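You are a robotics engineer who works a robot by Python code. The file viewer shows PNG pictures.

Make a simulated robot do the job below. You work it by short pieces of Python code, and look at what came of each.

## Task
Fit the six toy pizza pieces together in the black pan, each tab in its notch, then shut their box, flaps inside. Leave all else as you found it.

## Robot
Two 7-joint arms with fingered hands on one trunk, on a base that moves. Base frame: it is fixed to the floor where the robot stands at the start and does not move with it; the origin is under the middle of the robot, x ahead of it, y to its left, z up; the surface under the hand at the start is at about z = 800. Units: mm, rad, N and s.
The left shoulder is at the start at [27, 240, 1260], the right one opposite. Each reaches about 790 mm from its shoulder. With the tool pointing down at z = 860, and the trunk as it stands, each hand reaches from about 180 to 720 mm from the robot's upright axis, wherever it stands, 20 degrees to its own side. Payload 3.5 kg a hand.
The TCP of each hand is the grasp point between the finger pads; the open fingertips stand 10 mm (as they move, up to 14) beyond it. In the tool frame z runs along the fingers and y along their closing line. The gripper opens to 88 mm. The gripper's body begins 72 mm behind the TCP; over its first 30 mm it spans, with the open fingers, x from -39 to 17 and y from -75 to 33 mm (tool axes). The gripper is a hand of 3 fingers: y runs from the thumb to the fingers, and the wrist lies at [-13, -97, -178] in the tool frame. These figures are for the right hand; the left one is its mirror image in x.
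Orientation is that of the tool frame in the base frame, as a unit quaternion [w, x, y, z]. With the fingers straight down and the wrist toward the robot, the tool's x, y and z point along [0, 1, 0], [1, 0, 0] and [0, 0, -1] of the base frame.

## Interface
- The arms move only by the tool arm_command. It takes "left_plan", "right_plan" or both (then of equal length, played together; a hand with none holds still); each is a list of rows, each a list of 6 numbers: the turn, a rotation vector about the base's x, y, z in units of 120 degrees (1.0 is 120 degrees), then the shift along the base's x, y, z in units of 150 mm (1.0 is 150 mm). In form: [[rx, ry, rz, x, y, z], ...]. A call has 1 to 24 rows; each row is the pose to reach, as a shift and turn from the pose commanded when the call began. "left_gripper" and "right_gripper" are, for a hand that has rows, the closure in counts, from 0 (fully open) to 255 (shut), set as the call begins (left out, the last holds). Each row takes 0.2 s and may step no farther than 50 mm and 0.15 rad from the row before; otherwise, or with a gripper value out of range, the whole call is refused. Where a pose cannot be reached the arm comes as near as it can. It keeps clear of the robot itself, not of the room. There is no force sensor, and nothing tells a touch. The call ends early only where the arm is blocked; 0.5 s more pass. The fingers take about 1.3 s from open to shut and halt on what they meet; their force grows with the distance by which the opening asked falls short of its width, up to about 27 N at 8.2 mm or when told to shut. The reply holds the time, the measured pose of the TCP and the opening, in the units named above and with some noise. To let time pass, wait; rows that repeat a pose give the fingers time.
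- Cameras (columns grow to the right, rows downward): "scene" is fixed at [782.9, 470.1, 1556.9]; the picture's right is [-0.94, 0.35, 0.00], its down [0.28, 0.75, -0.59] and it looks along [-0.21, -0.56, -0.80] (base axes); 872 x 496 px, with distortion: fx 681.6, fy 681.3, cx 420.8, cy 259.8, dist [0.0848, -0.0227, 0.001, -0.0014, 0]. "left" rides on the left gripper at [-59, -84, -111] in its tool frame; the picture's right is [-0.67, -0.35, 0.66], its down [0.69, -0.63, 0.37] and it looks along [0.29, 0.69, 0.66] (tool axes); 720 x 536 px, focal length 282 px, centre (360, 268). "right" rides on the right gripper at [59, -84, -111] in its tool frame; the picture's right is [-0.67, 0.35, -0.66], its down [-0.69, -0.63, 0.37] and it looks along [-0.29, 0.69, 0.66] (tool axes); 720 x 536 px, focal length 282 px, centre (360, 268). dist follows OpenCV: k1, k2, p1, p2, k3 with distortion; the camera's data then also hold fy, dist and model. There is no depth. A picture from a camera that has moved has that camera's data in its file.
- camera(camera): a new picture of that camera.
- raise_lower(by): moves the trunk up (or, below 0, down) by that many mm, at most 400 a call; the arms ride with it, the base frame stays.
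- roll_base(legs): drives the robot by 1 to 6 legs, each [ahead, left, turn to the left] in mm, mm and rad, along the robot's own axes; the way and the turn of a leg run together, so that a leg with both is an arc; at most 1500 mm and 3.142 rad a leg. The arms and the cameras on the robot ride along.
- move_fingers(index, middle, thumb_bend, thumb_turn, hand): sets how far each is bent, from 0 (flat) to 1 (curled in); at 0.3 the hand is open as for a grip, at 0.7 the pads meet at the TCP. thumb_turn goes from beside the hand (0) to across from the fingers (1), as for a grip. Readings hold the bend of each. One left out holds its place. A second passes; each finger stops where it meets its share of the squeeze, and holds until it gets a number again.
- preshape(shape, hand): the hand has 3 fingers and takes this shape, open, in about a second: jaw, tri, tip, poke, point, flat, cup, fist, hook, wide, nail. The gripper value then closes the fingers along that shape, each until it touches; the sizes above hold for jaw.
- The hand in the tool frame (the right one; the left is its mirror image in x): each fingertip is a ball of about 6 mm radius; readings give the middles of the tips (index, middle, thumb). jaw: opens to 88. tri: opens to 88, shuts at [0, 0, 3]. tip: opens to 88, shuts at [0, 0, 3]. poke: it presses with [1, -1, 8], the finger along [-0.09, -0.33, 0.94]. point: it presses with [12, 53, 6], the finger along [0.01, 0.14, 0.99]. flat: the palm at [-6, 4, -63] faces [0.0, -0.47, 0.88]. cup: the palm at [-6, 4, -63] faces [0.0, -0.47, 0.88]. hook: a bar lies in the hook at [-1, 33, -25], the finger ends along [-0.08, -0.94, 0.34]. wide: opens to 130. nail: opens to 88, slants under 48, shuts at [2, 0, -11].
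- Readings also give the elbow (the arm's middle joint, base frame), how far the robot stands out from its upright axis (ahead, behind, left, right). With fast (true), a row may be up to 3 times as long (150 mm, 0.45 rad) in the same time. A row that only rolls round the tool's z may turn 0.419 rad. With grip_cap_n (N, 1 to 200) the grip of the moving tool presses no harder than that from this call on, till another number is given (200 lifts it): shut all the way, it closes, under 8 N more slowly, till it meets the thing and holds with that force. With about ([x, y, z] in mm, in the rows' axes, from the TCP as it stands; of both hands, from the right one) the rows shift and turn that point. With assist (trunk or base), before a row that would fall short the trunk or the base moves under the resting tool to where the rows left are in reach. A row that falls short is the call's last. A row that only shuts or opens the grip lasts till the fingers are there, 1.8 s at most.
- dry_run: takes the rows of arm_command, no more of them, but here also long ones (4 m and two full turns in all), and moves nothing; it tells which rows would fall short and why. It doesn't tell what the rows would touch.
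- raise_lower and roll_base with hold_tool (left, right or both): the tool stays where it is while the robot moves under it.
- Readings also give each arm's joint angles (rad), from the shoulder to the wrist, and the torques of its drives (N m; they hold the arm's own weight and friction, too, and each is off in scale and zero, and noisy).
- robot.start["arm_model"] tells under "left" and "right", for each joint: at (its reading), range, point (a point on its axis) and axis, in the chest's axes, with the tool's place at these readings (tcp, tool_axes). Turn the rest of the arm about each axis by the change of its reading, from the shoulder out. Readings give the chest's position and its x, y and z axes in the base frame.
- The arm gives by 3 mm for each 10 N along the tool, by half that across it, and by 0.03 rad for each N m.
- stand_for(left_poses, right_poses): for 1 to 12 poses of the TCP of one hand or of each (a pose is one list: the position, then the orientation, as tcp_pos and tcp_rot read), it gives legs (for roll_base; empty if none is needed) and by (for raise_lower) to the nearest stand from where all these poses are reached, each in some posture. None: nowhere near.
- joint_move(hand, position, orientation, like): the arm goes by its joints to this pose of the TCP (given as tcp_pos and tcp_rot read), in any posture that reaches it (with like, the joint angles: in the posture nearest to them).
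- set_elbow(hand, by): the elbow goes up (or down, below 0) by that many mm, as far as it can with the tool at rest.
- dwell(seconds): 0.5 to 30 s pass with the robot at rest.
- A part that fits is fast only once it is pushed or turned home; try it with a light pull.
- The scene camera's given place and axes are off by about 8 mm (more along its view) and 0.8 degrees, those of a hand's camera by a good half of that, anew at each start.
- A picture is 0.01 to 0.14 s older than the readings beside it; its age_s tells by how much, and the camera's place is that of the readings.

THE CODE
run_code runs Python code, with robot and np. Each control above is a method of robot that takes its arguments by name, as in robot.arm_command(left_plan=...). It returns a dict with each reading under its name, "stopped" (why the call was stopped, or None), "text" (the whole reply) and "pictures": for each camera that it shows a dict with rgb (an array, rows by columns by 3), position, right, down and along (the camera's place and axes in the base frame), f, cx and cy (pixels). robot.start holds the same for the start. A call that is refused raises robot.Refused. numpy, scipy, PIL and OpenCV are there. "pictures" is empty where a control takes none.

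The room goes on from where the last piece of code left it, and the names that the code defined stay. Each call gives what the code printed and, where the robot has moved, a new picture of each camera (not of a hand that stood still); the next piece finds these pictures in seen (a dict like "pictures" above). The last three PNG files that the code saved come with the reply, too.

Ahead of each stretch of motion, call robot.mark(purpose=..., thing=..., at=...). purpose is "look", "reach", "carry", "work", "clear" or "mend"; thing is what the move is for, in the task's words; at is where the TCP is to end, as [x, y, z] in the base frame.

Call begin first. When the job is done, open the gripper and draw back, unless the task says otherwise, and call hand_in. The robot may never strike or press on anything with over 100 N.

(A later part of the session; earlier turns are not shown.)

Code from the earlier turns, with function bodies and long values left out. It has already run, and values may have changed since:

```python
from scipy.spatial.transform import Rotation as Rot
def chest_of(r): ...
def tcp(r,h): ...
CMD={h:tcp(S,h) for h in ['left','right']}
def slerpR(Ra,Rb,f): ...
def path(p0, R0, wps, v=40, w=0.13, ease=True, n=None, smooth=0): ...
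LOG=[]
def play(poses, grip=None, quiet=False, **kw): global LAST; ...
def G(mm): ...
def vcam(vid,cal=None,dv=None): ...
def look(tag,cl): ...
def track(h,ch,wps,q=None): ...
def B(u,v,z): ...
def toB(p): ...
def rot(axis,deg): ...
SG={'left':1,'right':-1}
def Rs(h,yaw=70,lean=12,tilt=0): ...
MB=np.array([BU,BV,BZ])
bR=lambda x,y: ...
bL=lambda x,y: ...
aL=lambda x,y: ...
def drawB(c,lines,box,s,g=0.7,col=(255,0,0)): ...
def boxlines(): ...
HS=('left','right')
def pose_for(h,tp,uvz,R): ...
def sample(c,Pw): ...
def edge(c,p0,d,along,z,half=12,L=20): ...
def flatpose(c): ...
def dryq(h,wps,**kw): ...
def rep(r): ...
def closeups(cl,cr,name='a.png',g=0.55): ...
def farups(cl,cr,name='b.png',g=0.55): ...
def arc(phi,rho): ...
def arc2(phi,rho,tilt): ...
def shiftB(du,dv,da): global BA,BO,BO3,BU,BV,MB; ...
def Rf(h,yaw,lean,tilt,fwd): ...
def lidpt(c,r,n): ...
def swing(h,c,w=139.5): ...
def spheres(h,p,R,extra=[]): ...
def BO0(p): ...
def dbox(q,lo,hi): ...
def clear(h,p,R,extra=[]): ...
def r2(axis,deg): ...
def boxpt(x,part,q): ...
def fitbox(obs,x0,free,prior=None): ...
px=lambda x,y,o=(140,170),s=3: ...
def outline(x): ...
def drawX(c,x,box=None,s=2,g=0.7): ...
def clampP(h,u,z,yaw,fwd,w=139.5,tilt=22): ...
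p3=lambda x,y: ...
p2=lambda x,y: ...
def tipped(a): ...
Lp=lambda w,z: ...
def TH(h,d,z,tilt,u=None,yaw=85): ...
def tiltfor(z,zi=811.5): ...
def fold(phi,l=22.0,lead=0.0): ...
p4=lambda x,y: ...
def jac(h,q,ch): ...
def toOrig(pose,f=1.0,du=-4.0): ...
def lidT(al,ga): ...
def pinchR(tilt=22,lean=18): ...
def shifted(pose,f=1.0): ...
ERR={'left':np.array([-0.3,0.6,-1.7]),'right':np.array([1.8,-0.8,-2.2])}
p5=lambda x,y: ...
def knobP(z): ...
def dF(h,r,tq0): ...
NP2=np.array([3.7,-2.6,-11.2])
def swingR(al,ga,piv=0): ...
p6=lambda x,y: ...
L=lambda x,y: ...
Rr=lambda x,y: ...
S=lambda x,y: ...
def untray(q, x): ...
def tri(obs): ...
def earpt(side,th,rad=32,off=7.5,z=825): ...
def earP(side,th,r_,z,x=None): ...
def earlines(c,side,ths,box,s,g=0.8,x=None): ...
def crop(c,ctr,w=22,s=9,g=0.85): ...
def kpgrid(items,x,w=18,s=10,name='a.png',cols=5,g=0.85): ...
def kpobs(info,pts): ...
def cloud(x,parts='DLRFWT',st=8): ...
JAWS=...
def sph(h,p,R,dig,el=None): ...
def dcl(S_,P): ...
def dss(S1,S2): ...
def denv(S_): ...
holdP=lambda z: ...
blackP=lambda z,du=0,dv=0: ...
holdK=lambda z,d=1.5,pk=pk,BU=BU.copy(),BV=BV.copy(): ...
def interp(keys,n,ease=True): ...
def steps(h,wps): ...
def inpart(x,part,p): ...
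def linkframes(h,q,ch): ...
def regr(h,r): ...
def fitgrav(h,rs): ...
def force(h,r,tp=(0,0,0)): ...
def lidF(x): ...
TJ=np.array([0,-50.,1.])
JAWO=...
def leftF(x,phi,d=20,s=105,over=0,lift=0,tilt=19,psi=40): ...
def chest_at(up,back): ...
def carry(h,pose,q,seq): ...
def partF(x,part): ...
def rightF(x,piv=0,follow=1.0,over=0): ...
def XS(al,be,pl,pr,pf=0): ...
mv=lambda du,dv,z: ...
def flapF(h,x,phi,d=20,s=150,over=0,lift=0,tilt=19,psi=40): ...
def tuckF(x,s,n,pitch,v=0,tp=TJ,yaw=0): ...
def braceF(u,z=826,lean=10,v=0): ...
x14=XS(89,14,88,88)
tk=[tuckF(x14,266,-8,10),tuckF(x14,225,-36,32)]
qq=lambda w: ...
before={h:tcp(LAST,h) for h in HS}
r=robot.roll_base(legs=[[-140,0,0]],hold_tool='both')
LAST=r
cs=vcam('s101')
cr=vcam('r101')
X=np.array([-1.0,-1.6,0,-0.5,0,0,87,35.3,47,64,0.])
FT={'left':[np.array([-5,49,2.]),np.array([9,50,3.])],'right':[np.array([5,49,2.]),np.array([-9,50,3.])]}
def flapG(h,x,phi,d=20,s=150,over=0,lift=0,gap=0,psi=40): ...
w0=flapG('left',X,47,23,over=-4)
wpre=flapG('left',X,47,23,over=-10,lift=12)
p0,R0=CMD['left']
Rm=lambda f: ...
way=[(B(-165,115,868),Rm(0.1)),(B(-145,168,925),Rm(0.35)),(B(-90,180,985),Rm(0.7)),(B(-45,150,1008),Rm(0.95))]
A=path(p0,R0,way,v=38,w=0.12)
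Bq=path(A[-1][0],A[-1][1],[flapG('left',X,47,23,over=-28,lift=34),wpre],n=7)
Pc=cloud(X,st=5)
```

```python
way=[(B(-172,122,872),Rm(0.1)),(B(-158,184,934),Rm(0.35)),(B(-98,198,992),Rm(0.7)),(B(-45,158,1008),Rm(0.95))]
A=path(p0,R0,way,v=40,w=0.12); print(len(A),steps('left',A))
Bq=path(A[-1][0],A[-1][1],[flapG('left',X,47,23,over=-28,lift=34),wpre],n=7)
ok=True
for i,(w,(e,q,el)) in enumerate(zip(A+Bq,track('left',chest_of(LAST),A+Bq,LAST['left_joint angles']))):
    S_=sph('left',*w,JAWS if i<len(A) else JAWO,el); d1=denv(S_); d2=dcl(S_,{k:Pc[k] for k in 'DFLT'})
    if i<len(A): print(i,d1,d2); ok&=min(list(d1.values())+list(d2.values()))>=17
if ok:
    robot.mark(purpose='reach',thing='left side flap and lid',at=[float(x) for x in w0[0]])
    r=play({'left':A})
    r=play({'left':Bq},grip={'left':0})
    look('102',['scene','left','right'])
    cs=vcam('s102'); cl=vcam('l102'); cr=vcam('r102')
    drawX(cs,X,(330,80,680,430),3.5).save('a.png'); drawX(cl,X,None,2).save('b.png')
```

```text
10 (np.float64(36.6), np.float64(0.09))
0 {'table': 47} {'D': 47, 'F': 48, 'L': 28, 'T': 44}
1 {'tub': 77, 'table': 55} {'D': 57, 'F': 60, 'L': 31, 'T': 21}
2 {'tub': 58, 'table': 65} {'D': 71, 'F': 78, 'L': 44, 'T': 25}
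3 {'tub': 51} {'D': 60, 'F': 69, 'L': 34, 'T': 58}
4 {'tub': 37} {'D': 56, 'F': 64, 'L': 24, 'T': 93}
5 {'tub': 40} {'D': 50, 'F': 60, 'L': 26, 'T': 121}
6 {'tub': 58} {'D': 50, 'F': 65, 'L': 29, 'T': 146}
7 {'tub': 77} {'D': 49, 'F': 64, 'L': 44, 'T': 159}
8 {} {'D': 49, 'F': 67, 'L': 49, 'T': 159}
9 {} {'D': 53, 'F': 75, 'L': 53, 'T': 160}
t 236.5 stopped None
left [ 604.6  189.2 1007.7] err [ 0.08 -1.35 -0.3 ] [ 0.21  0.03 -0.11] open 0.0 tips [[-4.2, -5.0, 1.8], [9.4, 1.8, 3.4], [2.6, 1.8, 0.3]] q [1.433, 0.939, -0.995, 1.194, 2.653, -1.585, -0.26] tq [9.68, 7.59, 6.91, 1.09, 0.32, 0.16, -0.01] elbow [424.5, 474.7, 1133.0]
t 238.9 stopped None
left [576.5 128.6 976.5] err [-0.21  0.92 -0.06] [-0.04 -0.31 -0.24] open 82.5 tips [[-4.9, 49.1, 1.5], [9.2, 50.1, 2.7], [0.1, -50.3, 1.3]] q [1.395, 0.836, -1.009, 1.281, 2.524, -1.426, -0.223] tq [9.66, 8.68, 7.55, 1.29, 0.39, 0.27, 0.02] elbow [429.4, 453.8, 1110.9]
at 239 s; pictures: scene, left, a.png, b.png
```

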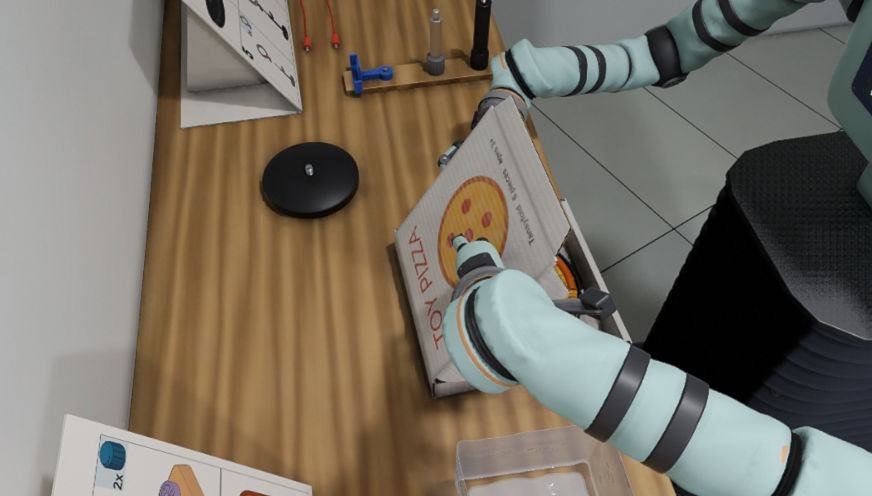

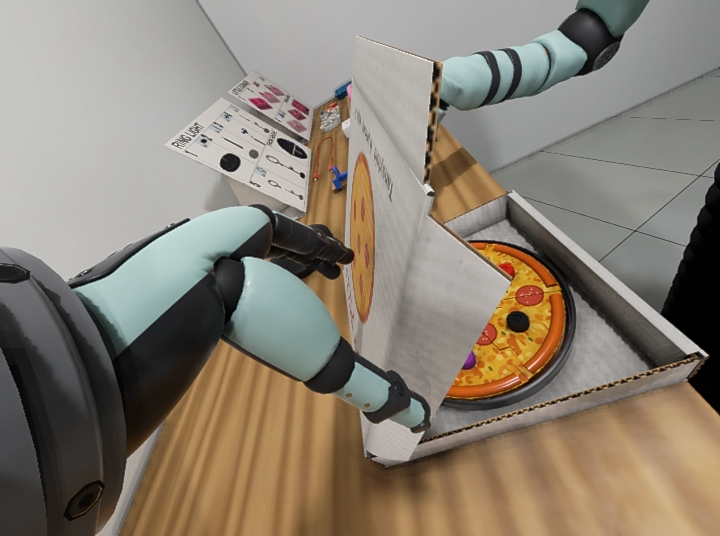

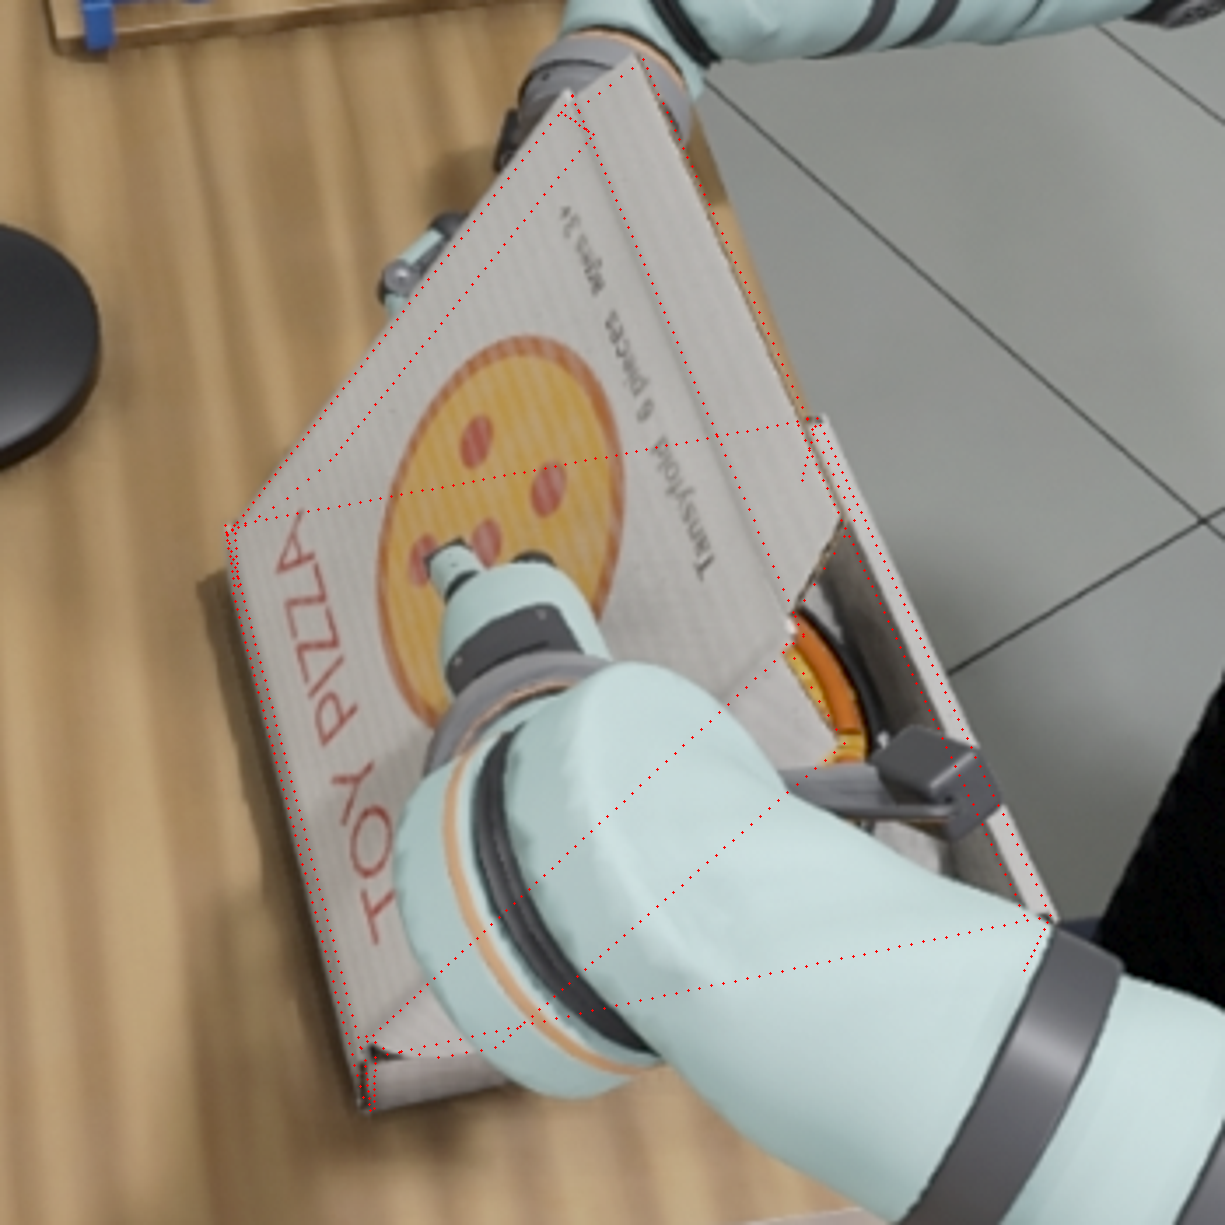

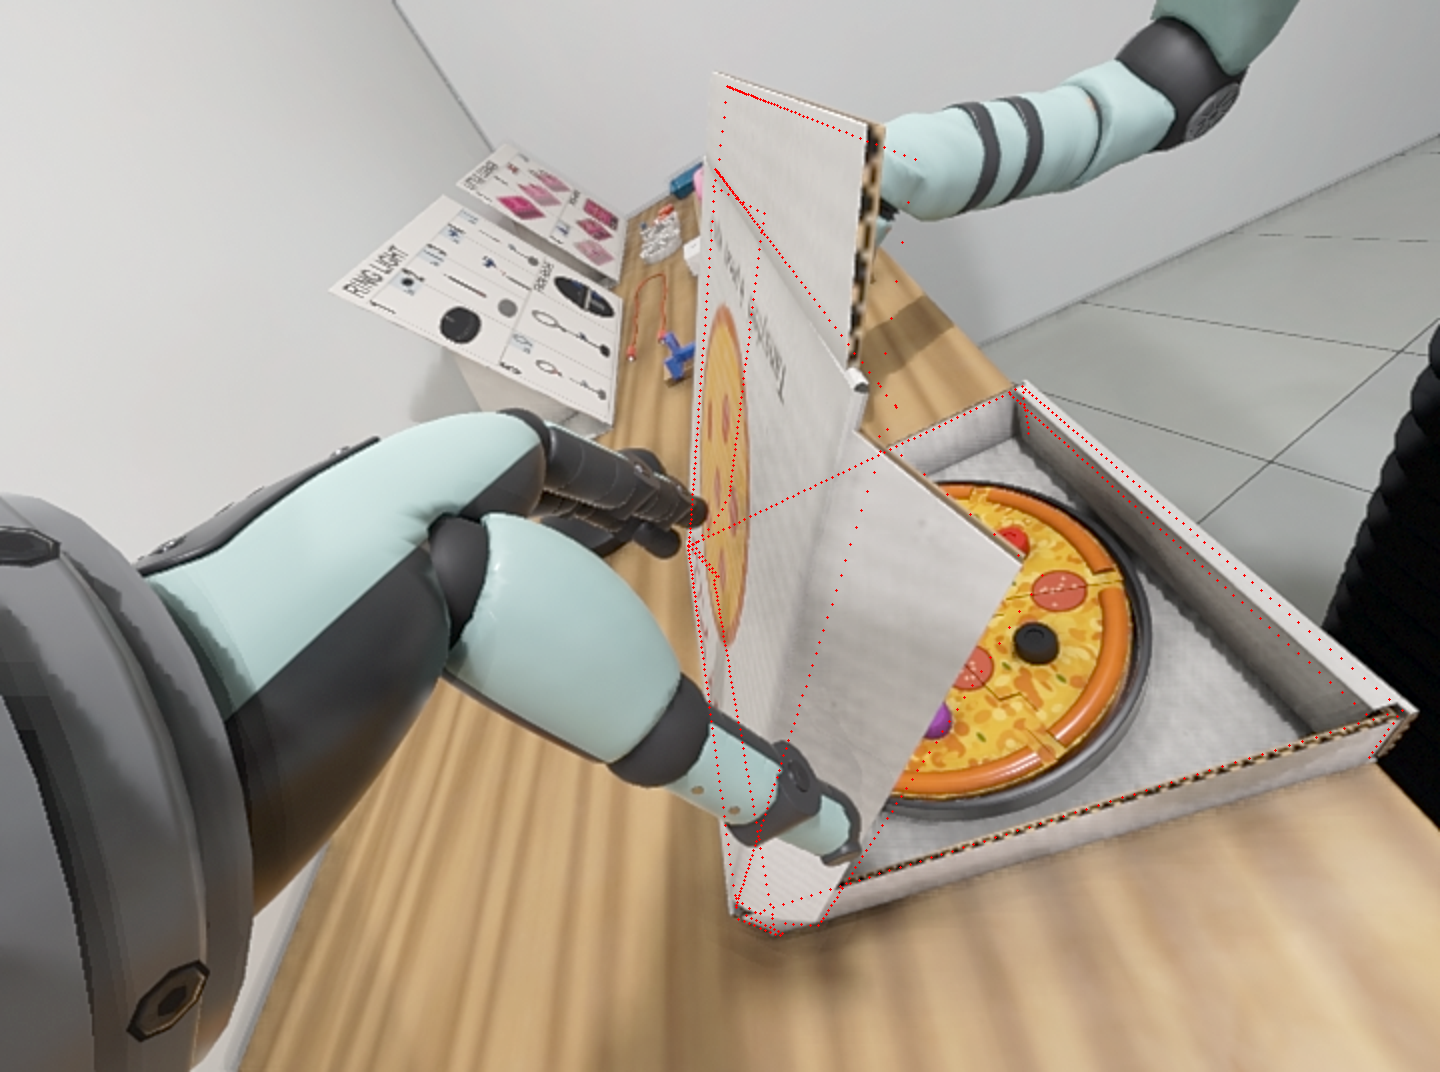

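```python
X1=X.copy(); X1[7]=34.3
info=kpgrid([(cl,k) for k in ('fR','fL','dL','sfLm','snLm','wL','tfR','tfL')]+[(cr,k) for k in ('wR','snRm','dR')]+[(cs,k) for k in ('fR','fL','dR','sfLm')],X1,w=18,s=10,g=0.7)
```

```text
at 239 s; pictures: a.png
```

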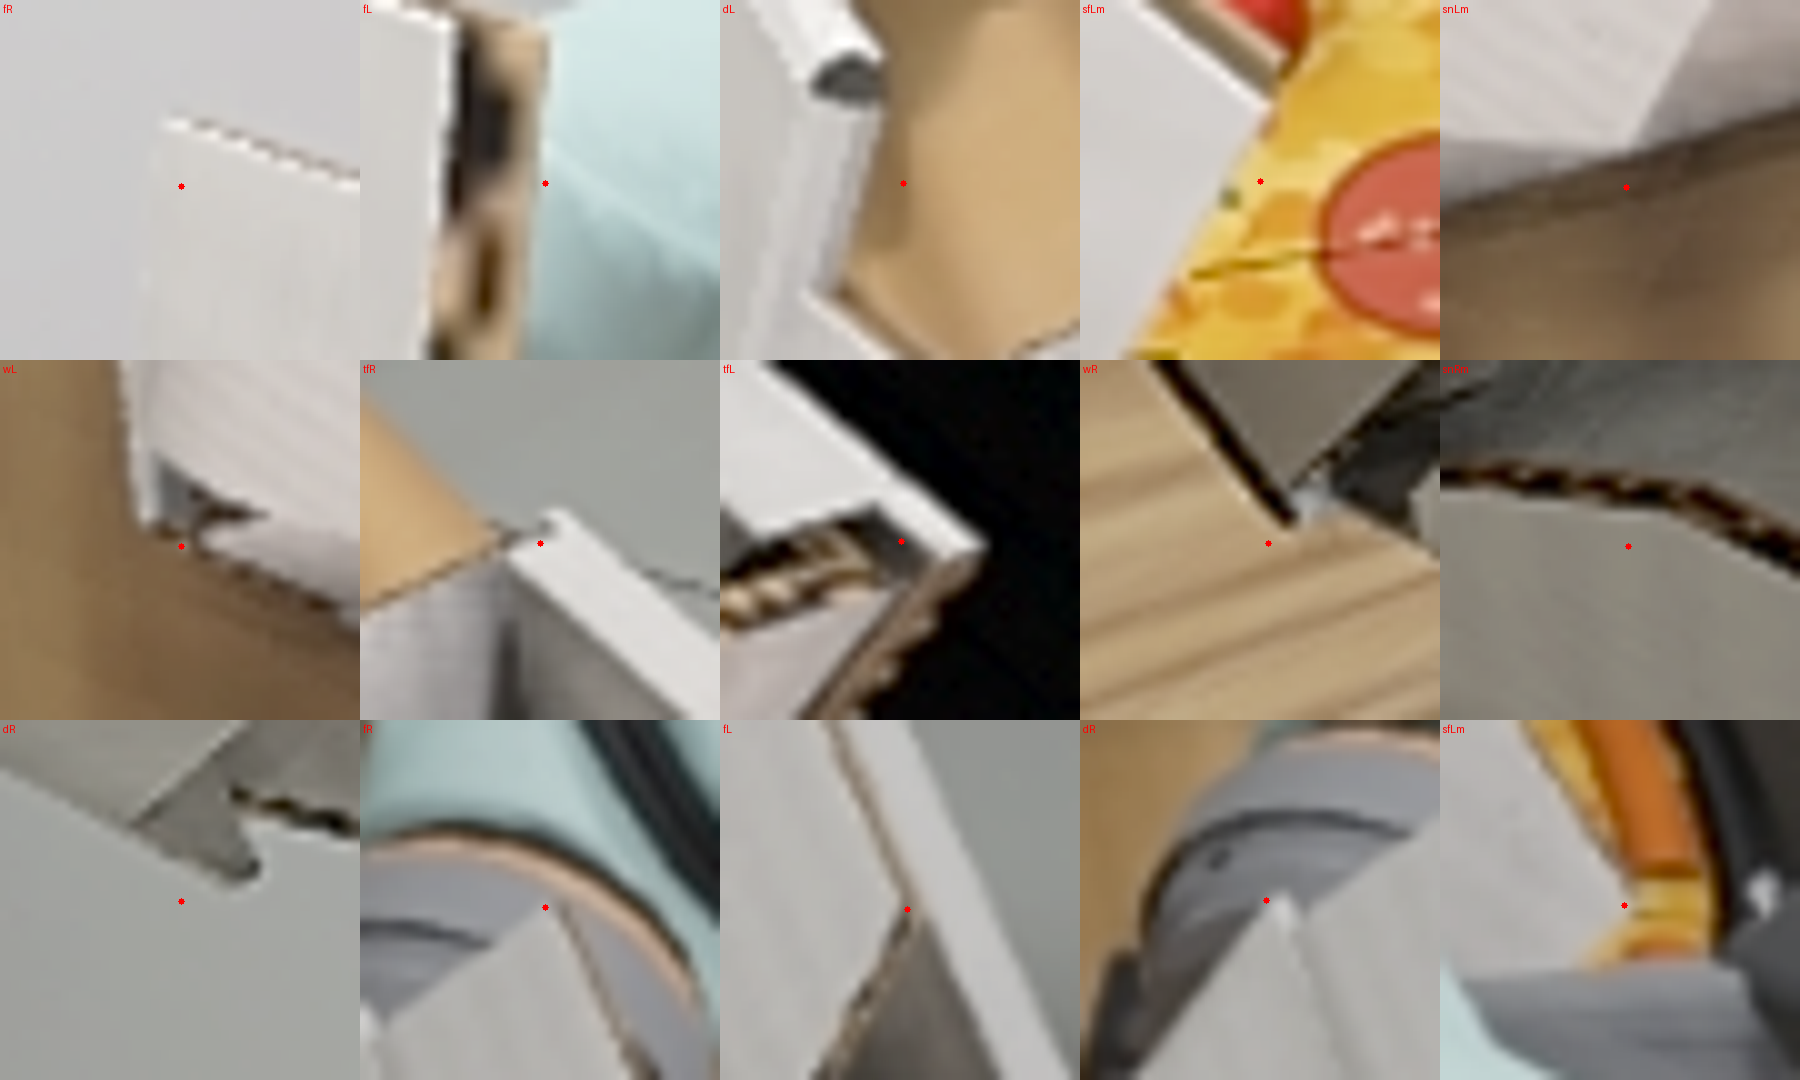

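```python
obs=kpobs(info,[(178,117),(550,35),(884,85),(1280,88),(1638,146),(165,522),(545,527),(918,552),(1300,510),(1678,490),(256,860),(562,902),(912,908),(1285,893),(1636,905)])
ol=[o for o in obs if o[1][0]!='t']
Xa,e=fitbox(ol,X1,[0,1,2,3,7,8,9,10]); print(e.round(1))
Xb,e=fitbox([o for o in ol if o[0] is cl],X1,[0,1,2,3,7,8,10]); print(e.round(1))
for xx in (Xa,Xb):
    p,R=tcp(LAST,'left'); o,M=lidF(xx); print([(M.T@(p+R@np.array(t_)-o)).round(1) for t_ in LAST['left_fingertips']], toB(o).round(1))
    p,R=tcp(LAST,'right'); print([inpart(xx,'R',p+R@np.array(t_)) for t_ in LAST['right_fingertips']])
```

```text
{'du': -4.4, 'dv': -2.5, 'dz': 1.7, 'yaw': -1.0, 'tilt': 0.0, 'roll': 0.0, 'alpha': 87.0, 'gamma': 33.7, 'phiL': 48.9, 'phiR': 64.5, 'phiF': 0.7} rms 2.24
[ 1.1  1.1 -0.7  2.3  0.9  1.2 -0.2  0.5  1.   0.   3.2 -0.3  1.2  2.5  2.3  4.9  0.   7.4  0.6 -1.8  0.8 -2.   0.3 -1.7  0.2 -2.4]
{'du': -2.9, 'dv': -2.0, 'dz': 3.3, 'yaw': -0.9, 'tilt': 0.0, 'roll': 0.0, 'alpha': 87.0, 'gamma': 34.1, 'phiL': 50.2, 'phiR': 64.0, 'phiF': 0.9} rms 0.5
[ 0.9  0.2 -0.2 -0.1  0.2  0.2 -0.2 -0.5 -0.8  0.2  0.9  0.6]
[array([151.2,  45.9,  17. ]), array([139.9,  46.8,  25.5]), array([147. , 143.3,  -3.1])] [  0.7  -2.6 844.1]
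[array([ 142.8, -133. ,    5.8]), array([ 170.3, -164. ,    4.3]), array([ 145.1, -135.9,   -6. ])]
[array([150.5,  45.3,  15.9]), array([139.1,  46.3,  24.3]), array([146.4, 142.7,  -4.2])] [  2.2  -2.1 845.7]
[array([ 142.4, -134.6,    6.2]), array([ 170.1, -165.4,    4.9]), array([ 144.7, -137.5,   -5.6])]
at 239 s; pictures: none, as the robot has not moved
```

```python
EO=1.5
def boxpt(x,part,q):
    du,dv,dz,yaw,tilt,roll,al,ga,pL,pR,pF=x; q=np.array(q,float)
    Y_=np.array([0,1,0.]); X_=np.array([1,0,0.])
    def about(q,o,ax,a): o=np.array(o,float); return o+r2(ax,a)@(q-o)
    if part=='L': q=about(q,(0,110.5,EO),X_,pL)
    if part=='R': q=about(q,(0,-110.5,EO),X_,-pR)
    if part=='F': q=about(q,(271,0,EO),Y_,-pF)
    if part in 'LRFD': q=about(q,(43,0,EO),Y_,-ga)
    if part in 'LRFDW': q=about(q,(3,0,EO),Y_,-al)
    q=r2((0,0,1),yaw)@r2(Y_,-tilt)@r2(X_,roll)@q
    return B(q[0]+du,q[1]+dv,802.5+q[2]+dz)
for EO in (0,1.5,2.5,3.5):
    print('e',EO); Xa,e=fitbox(obs,X1,[0,1,3,6,7,8,9,10]); print(e.round(1))
    Xb,e=fitbox([o for o in obs if o[0] is cl],X1,[0,1,3,6,7,8,10]); print(e.round(1))
EO=1.5
```

```text
e 0
{'du': -2.3, 'dv': -2.9, 'dz': 0.0, 'yaw': -0.9, 'tilt': 0.0, 'roll': 0.0, 'alpha': 92.1, 'gamma': 28.2, 'phiL': 48.4, 'phiR': 64.0, 'phiF': 0.9} rms 2.3
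[ 1.4  2.2 -0.6  5.2  1.3  2.6 -0.1  1.3  3.2 -0.3  5.7 -0.8  1.4  0.9 -0.3 -0.7  0.  -1.1  1.4  1.9 -0.5  6.9  0.3 -1.5  0.5 -1.8  0.1 -1.3  0.1 -2.2]
{'du': -2.2, 'dv': -2.6, 'dz': 0.0, 'yaw': -0.8, 'tilt': 0.0, 'roll': 0.0, 'alpha': 94.9, 'gamma': 24.8, 'phiL': 47.1, 'phiR': 64.0, 'phiF': 2.3} rms 2.49
[ 0.8  1.  -0.5  1.4  0.1  0.1 -0.   0.1  5.1  0.3  8.1 -1.   1.2  1.  -0.1 -0.8]
e 1.5
{'du': -2.2, 'dv': -2.9, 'dz': 0.0, 'yaw': -1.0, 'tilt': 0.0, 'roll': 0.0, 'alpha': 90.9, 'gamma': 30.0, 'phiL': 50.5, 'phiR': 67.1, 'phiF': 1.2} rms 2.16
[ 1.3  0.8 -0.7  1.8 -0.5  0.6  2.4  1.1  1.3  0.4  2.1 -0.3  1.5  1.  -0.3 -0.2 -0.4  3.2  2.2  4.   0.1  8.2  0.7 -2.   0.9 -2.2  0.1 -2.   0.8 -2.1]
{'du': -2.4, 'dv': -3.2, 'dz': 0.0, 'yaw': -1.0, 'tilt': 0.0, 'roll': 0.0, 'alpha': 90.7, 'gamma': 30.1, 'phiL': 49.7, 'phiR': 64.0, 'phiF': 1.8} rms 1.08
[ 1.4  0.7 -0.5  1.3 -1.  -0.4  1.4  0.5  1.1  0.3  2.2 -0.9  1.5  0.7 -0.5 -1. ]
e 2.5
{'du': -2.0, 'dv': -2.6, 'dz': 0.0, 'yaw': -1.0, 'tilt': 0.0, 'roll': 0.0, 'alpha': 89.5, 'gamma': 31.9, 'phiL': 53.2, 'phiR': 69.5, 'phiF': 0.8} rms 2.6
[ 1.1  0.3 -0.6  0.5 -0.5  0.   5.5  0.6  0.4  0.5 -0.6  0.6  1.4  1.2 -0.1  0.1 -0.8  6.3  2.4  5.3  0.   8.3  0.8 -2.1  1.1 -2.2  0.1 -2.   1.7 -2.1]
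{'du': -2.2, 'dv': -2.9, 'dz': 0.0, 'yaw': -0.9, 'tilt': 0.0, 'roll': 0.0, 'alpha': 89.2, 'gamma': 32.2, 'phiL': 52.5, 'phiR': 64.0, 'phiF': 1.5} rms 1.27
[ 1.1  0.4 -0.3  0.2 -1.4 -0.7  4.2  0.2  0.1  0.3 -0.6  0.1  1.3  0.9 -0.4 -0.7]
e 3.5
{'du': -1.9, 'dv': -2.3, 'dz': 0.0, 'yaw': -0.9, 'tilt': 0.0, 'roll': 0.0, 'alpha': 87.7, 'gamma': 34.5, 'phiL': 56.4, 'phiR': 72.3, 'phiF': 0.0} rms 3.3
[ 0.9  0.2 -0.5  0.  -0.3  0.   8.8  0.3 -0.6  0.3 -3.6  1.5  1.4  1.3  0.1  0.4 -1.7  9.4  2.4  6.4 -0.2  8.   0.7 -2.1  1.1 -2.1  0.1 -2.   2.5 -2. ]
{'du': -2.2, 'dv': -2.7, 'dz': 0.0, 'yaw': -0.9, 'tilt': 0.0, 'roll': 0.0, 'alpha': 87.2, 'gamma': 34.9, 'phiL': 55.6, 'phiR': 64.0, 'phiF': 0.7} rms 2.18
[ 1.   0.3 -0.3 -0.2 -1.1 -0.8  7.4 -0.1 -1.   0.2 -3.6  1.   1.3  1.  -0.3 -0.6]
at 239 s; pictures: none, as the robot has not moved
```

```python
EO=1.8
Xl,e=fitbox([o for o in obs if o[0] is cl],X1,[0,1,3,6,7,8,10]); Xl[9]=66
TJ=np.array([0,-50.3,1.3])
def flapF(h,x,phi,d=20,s=150,over=0,lift=0,tilt=19,psi=40):
    o,M=lidF(x); t=np.radians(tilt); g=SG[h]; x2=np.array(x,float); x2[8]=x2[9]=phi
    c=boxpt(x2,'L' if g>0 else 'R',(43+s,g*(110.5+d),-7.5))+M@np.array([0,-g*over,lift])
    y=M@np.array([0,-g*np.cos(t),np.sin(t)]); z=M@np.array([0,-g*np.sin(t),-np.cos(t)]); R=np.array([np.cross(y,z),y,z]).T
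    R2=rot(y,psi)@R
    if ((-R2[:,2])@M[:,0])*psi<0: R2=rot(y,-psi)@R
    return (c-R2@TJ,R2)
w0=flapG('left',Xl,50,22,over=-3,lift=-0.3)
print('left move',(MB@(w0[0]-CMD['left'][0])).round(1))
pr,Rr_=CMD['right']; wr=flapG('right',Xl,62,22,over=-10,lift=12)
Rq=lambda f:slerpR(Rr_,wr[1],f)
fo,fM=partF(Xl,'R'); dep=-fM[:,1]; print((MB@dep).round(2),(MB@Rr_).round(2))
NAILO=[((1,15,-11),6),((0,-16,-11),6),((5,30,-12),8),((0,-33,-14),8),((7,38,-30),9),((0,-38,-33),9),((-8,4,-27),9),((-8,30,-35),9)]
w1=(pr+24*dep-12*Rr_[:,2],Rr_)
way=[w1,(B(-118,-185,908),Rq(0.05)),(B(-105,-205,945),Rq(0.35)),(B(-68,-195,990),Rq(0.7)),(B(-42,-160,1006),Rq(0.95))]
A=path(pr,Rr_,way,v=36,w=0.13); print(len(A),steps('right',A))
Bq=path(A[-1][0],A[-1][1],[flapG('right',Xl,62,22,over=-28,lift=34),wr],n=5)
Pc=cloud(Xl,st=5); SL=sph('left',*w0,JAWO)
for i,(w,(e,q,el)) in enumerate(zip(A+Bq,track('right',chest_of(LAST),A+Bq,LAST['right_joint angles']))):
    S_=sph('right',*w,NAILO if i<len(A) else JAWO,el); print(i,toB(w[0]).round(),e,q,toB(el).round(),denv(S_),dcl(S_,{k:Pc[k] for k in 'DFRT'}),dss(S_,SL))
print(dryq('right',A+Bq))
```

```text
{'du': -2.4, 'dv': -3.2, 'dz': 0.0, 'yaw': -0.9, 'tilt': 0.0, 'roll': 0.0, 'alpha': 90.2, 'gamma': 30.8, 'phiL': 50.5, 'phiR': 64.0, 'phiF': 1.7} rms 1.01
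left move [-9.4 -8.  -2. ]
[-0.79 -0.39 -0.47] [[ 0.08 -0.27  0.96]
 [-0.22  0.93  0.28]
 [-0.97 -0.24  0.02]]
18 (np.float64(35.5), np.float64(0.128))
0 [ -80. -123.  915.] 0.0 [ 0.34  0.49 -0.15  1.86  1.73 -0.89 -2.42] [-494. -332.  873.] {'table': 50} {'D': 40, 'F': 108, 'R': 10, 'T': 51} 145
1 [-101. -147.  909.] 0.001 [ 0.26  0.55 -0.11  1.91  1.79 -0.91 -2.41] [-518. -348.  876.] {'table': 47} {'D': 67, 'F': 125, 'R': 34, 'T': 44} 172
2 [-116. -180.  908.] 0.001 [ 0.21  0.62 -0.05  1.94  1.88 -0.94 -2.37] [-535. -368.  886.] {'table': 50} {'D': 91, 'F': 137, 'R': 58, 'T': 56} 204
3 [-116. -189.  914.] 0.0 [ 0.24  0.71 -0.06  1.96  1.85 -0.94 -2.17] [-529. -387.  903.] {'table': 65} {'D': 91, 'F': 131, 'R': 59, 'T': 70} 208
4 [-113. -193.  922.] 0.001 [ 0.29  0.79 -0.09  1.98  1.82 -0.95 -1.94] [-516. -405.  922.] {'table': 82} {'D': 87, 'F': 120, 'R': 55, 'T': 83} 207
5 [-110. -197.  930.] 0.001 [ 0.35  0.87 -0.12  1.98  1.82 -0.97 -1.73] [-502. -420.  942.] {} {'D': 83, 'F': 111, 'R': 51, 'T': 94} 207
6 [-108. -201.  938.] 0.001 [ 0.42  0.94 -0.16  1.96  1.85 -1.01 -1.55] [-486. -431.  963.] {} {'D': 79, 'F': 103, 'R': 49, 'T': 105} 206
7 [-105. -205.  946.] 0.001 [ 0.49  1.   -0.2   1.93  1.9  -1.07 -1.39] [-471. -440.  985.] {} {'D': 75, 'F': 96, 'R': 48, 'T': 116} 206
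8 [ -98. -203.  954.] 0.001 [ 0.6   1.04 -0.27  1.88  1.96 -1.12 -1.24] [-451. -442. 1004.] {} {'D': 65, 'F': 86, 'R': 39, 'T': 124} 200
9 [ -91. -201.  962.] 0.001 [ 0.71  1.06 -0.34  1.81  2.03 -1.2  -1.1 ] [-431. -441. 1023.] {} {'D': 56, 'F': 78, 'R': 33, 'T': 133} 194
10 [ -85. -199.  970.] 0.001 [ 0.82  1.07 -0.41  1.73  2.11 -1.27 -0.98] [-411. -437. 1039.] {} {'D': 48, 'F': 70, 'R': 33, 'T': 141} 189
11 [ -78. -198.  978.] 0.001 [ 0.92  1.07 -0.48  1.64  2.19 -1.36 -0.87] [-392. -430. 1054.] {} {'D': 44, 'F': 65, 'R': 37, 'T': 150} 185
12 [ -71. -196.  986.] 0.001 [ 1.03  1.05 -0.54  1.54  2.28 -1.45 -0.77] [-373. -420. 1069.] {} {'D': 44, 'F': 63, 'R': 42, 'T': 159} 183
13 [ -65. -190.  992.] 0.001 [ 1.12  1.01 -0.61  1.42  2.37 -1.54 -0.67] [-354. -408. 1080.] {} {'D': 45, 'F': 62, 'R': 44, 'T': 164} 177
14 [ -58. -182.  996.] 0.001 [ 1.21  0.97 -0.67  1.3   2.44 -1.62 -0.57] [-336. -392. 1091.] {} {'D': 46, 'F': 63, 'R': 45, 'T': 167} 168
15 [ -52. -173. 1000.] 0.001 [ 1.29  0.91 -0.73  1.16  2.53 -1.71 -0.48] [-319. -373. 1100.] {} {'D': 48, 'F': 67, 'R': 47, 'T': 170} 161
16 [ -45. -164. 1004.] 0.001 [ 1.37  0.84 -0.79  1.01  2.62 -1.81 -0.4 ] [-302. -351. 1110.] {} {'D': 52, 'F': 75, 'R': 53, 'T': 173} 155
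17 [ -42. -160. 1006.] 0.0 [ 1.4   0.81 -0.81  0.92  2.66 -1.86 -0.36] [-294. -340. 1114.] {} {'D': 55, 'F': 78, 'R': 56, 'T': 174} 152
18 [ -44. -150. 1003.] 0.001 [ 1.4   0.8  -0.82  0.93  2.65 -1.84 -0.34] [-293. -336. 1112.] {} {'D': 46, 'F': 76, 'R': 50, 'T': 159} 125
19 [ -47. -131.  997.] 0.0 [ 1.4   0.77 -0.83  0.94  2.65 -1.81 -0.3 ] [-289. -329. 1108.] {} {'D': 41, 'F': 74, 'R': 52, 'T': 153} 106
20 [ -50. -112.  991.] 0.0 [ 1.4   0.74 -0.85  0.95  2.64 -1.79 -0.27] [-286. -321. 1104.] {} {'D': 36, 'F': 73, 'R': 43, 'T': 141} 87
21 [-63. -99. 983.] 0.0 [ 1.36  0.76 -0.85  1.07  2.6  -1.71 -0.25] [-292. -330. 1096.] {} {'D': 21, 'F': 62, 'R': 25, 'T': 131} 73
22 [-68. -93. 980.] 0.0 [ 1.34  0.76 -0.85  1.11  2.58 -1.68 -0.24] [-294. -333. 1092.] {} {'D': 14, 'F': 56, 'R': 17, 'T': 126} 66
every row is in reach
at 239 s; pictures: scene
```

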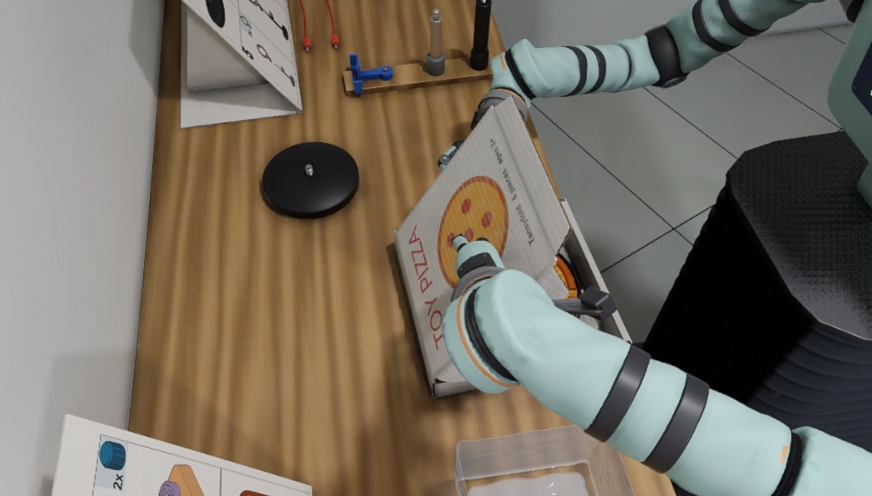

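```python
robot.mark(purpose='reach',thing='lid and left side flap',at=[float(x) for x in w0[0]])
r=play({'left':path(*CMD['left'],[w0],n=3)})
print(force('left',r,FT['left'][0])[0],force('right',r,NP2)[0])
robot.mark(purpose='reach',thing='right side flap',at=[float(x) for x in wr[0]])
r=play({'right':[(pr,Rr_),(pr+1.5*dep,Rr_)]+A},grip={'right':G(24)},grip_cap_n=27)
r=robot.preshape(shape='jaw',hand='right'); LAST=r; LOG.append(r)
look('103',['scene','left','right'])
cs=vcam('s103'); cl=vcam('l103'); cr=vcam('r103')
print(force('left',r,FT['left'][0])[0],r['right_fingertips'])
drawX(cs,Xl,(330,80,680,430),3.5).save('a.png'); drawX(cl,Xl,None,2).save('b.png'); drawX(cr,Xl,None,2).save('c.png')
```

```text
t 239.9 stopped None
left [567.  121.3 973.2] err [ 0.59  0.39 -1.31] [ 0.18  0.14 -0.16] open 82.5 tips [[-4.9, 49.1, 1.5], [9.2, 50.1, 2.7], [0.1, -50.3, 1.3]] q [1.391, 0.829, -1.016, 1.304, 2.524, -1.414, -0.195] tq [10.22, 8.79, 8.04, 1.33, 0.5, 0.14, 0.06] elbow [431.1, 453.3, 1107.0]
[-0.7  1.   1.1] [-0.  -0.7 -0.9]
t 246.4 stopped None
right [ 569.5 -124.7 1005.2] err [ 1.19  0.7  -0.8 ] [-0.19 -0.05  0.03] open 26.2 tips [[2.4, 17.7, -10.9], [-7.1, -2.7, -39.4], [0.5, -19.1, -10.9]] q [1.4, 0.822, -0.808, 0.955, 2.656, -1.847, -0.349] tq [14.73, 7.76, 3.19, 1.03, 0.34, 0.24, 0.08] elbow [293.3, -274.6, 1115.4]
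[-1.2 -0.2 -0.8] [[4.0, 47.8, 3.6], [-8.7, 42.7, 4.0], [0.7, -47.7, 3.1]]
at 248 s; pictures: scene, right, left, a.png, b.png, c.png
```

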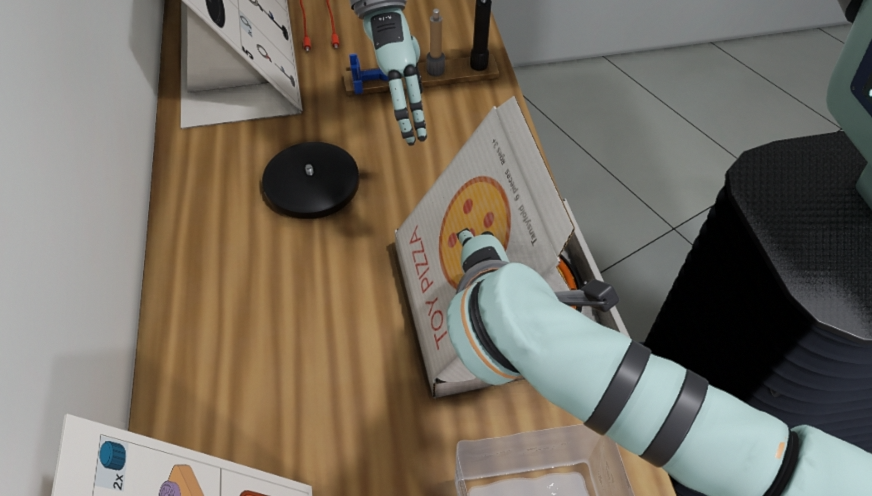

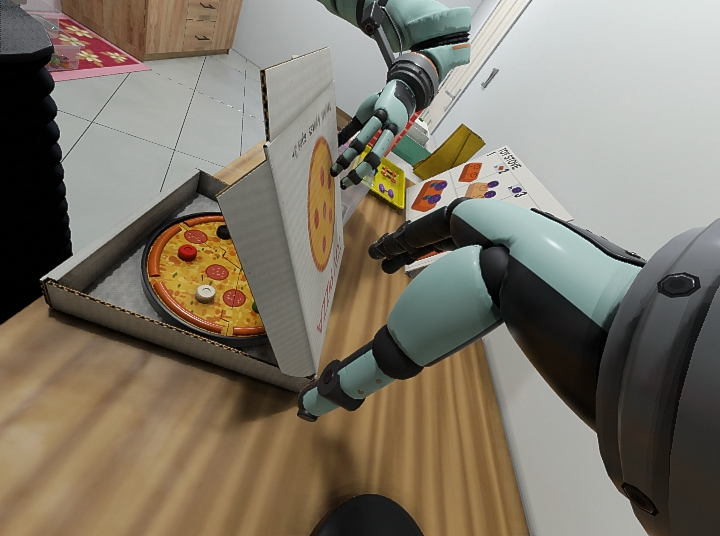

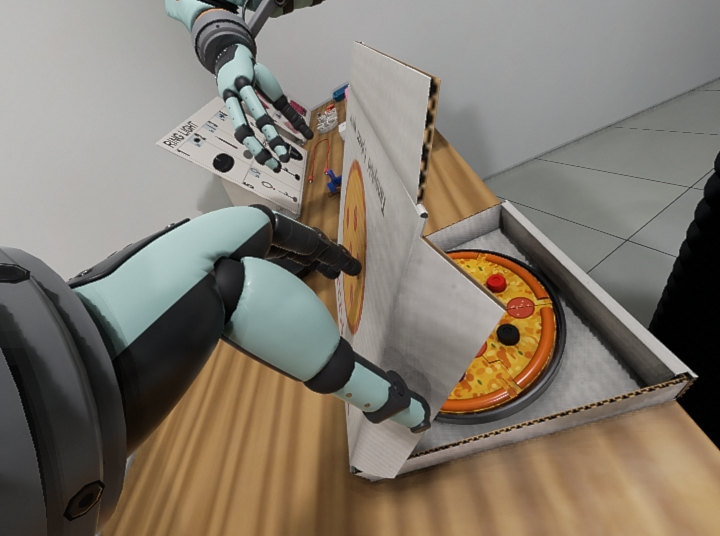

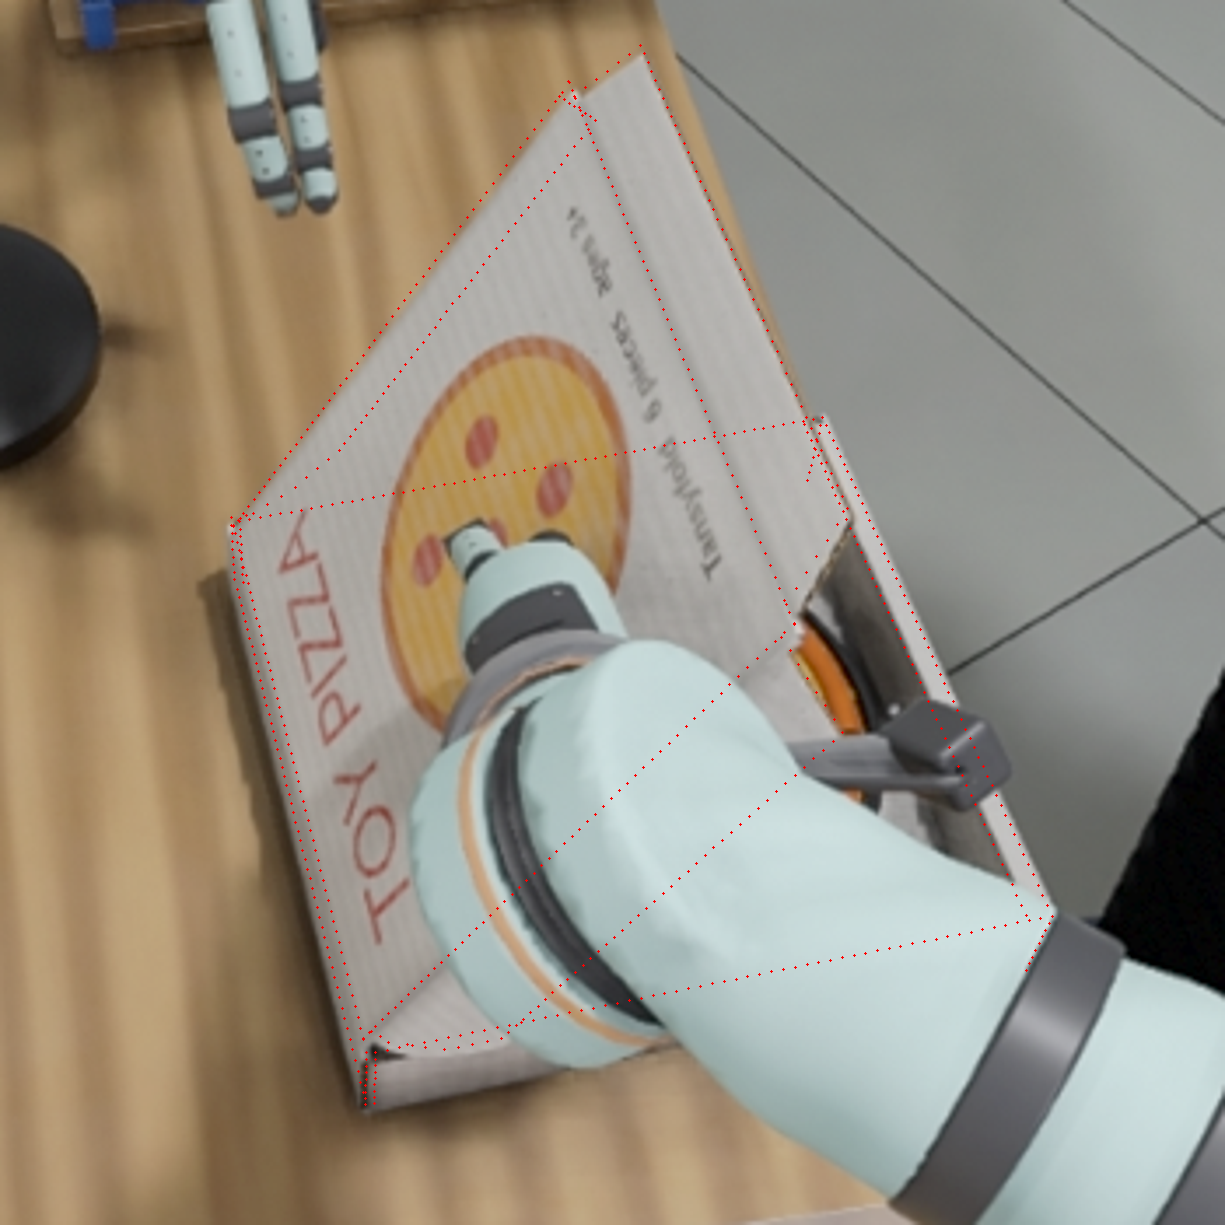

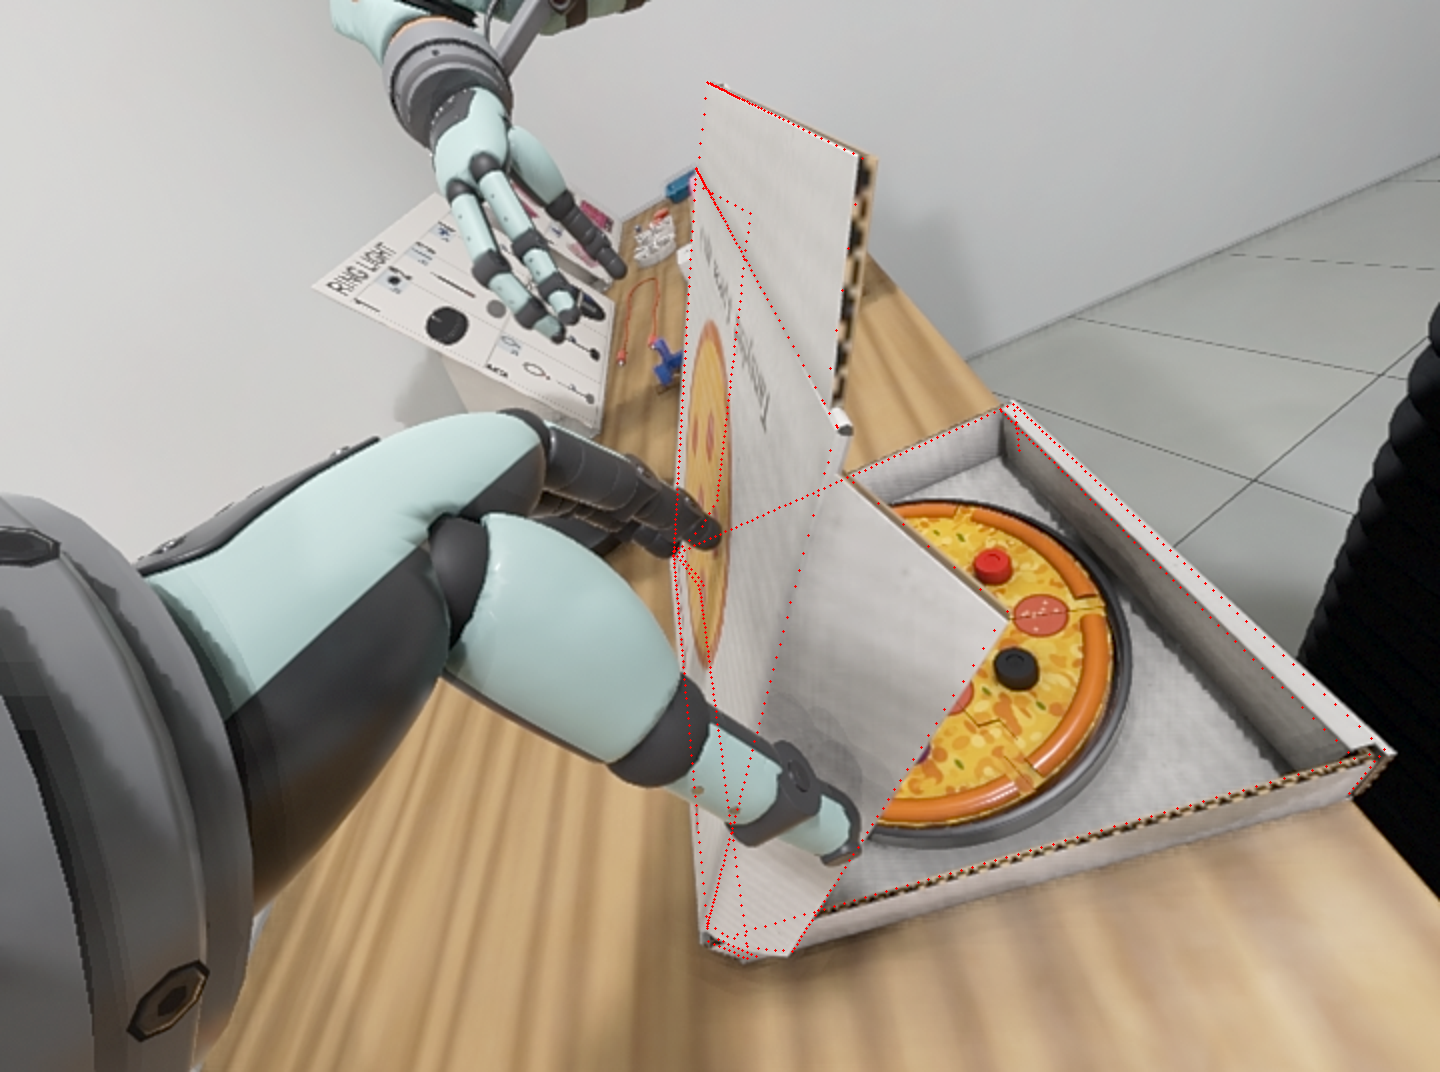

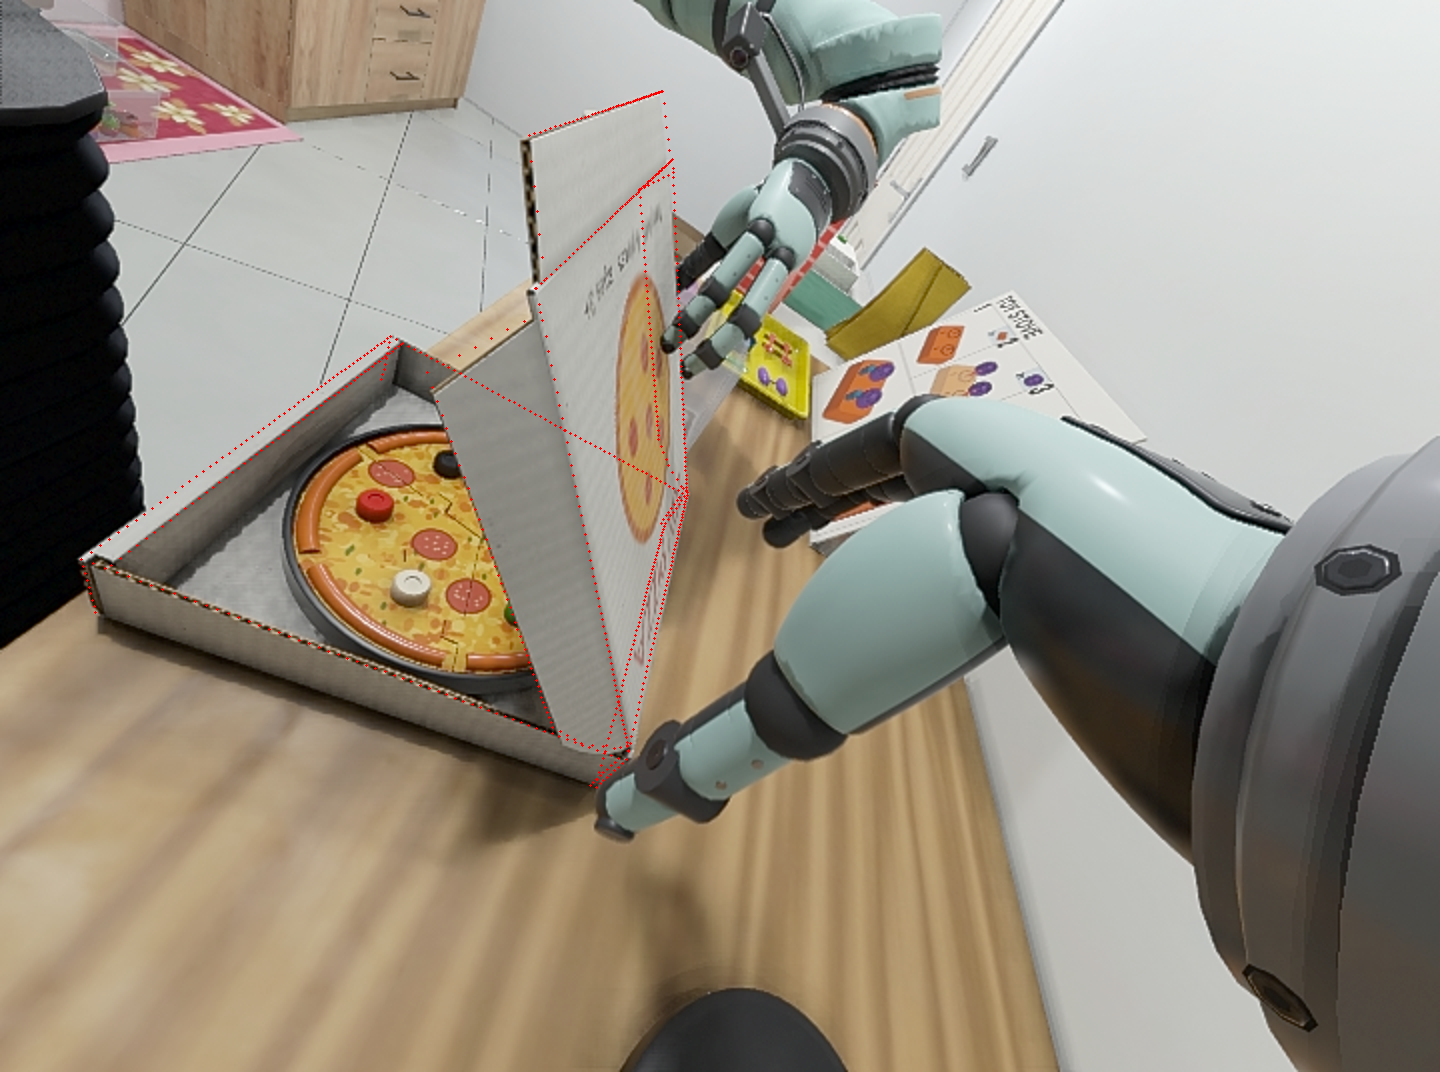

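```python
X1=Xl.copy(); X1[7]=31.3; X1[9]=68
info=kpgrid([(cl,k) for k in ('fR','fL','dL','sfLm','snLm','wL','tfR','tfL')]+[(cr,k) for k in ('fR','fL','dR','sfRm','snRm','wR','tfR','tfL')],X1,w=18,s=10,g=0.7,cols=4)
```

```text
at 248 s; pictures: a.png
```

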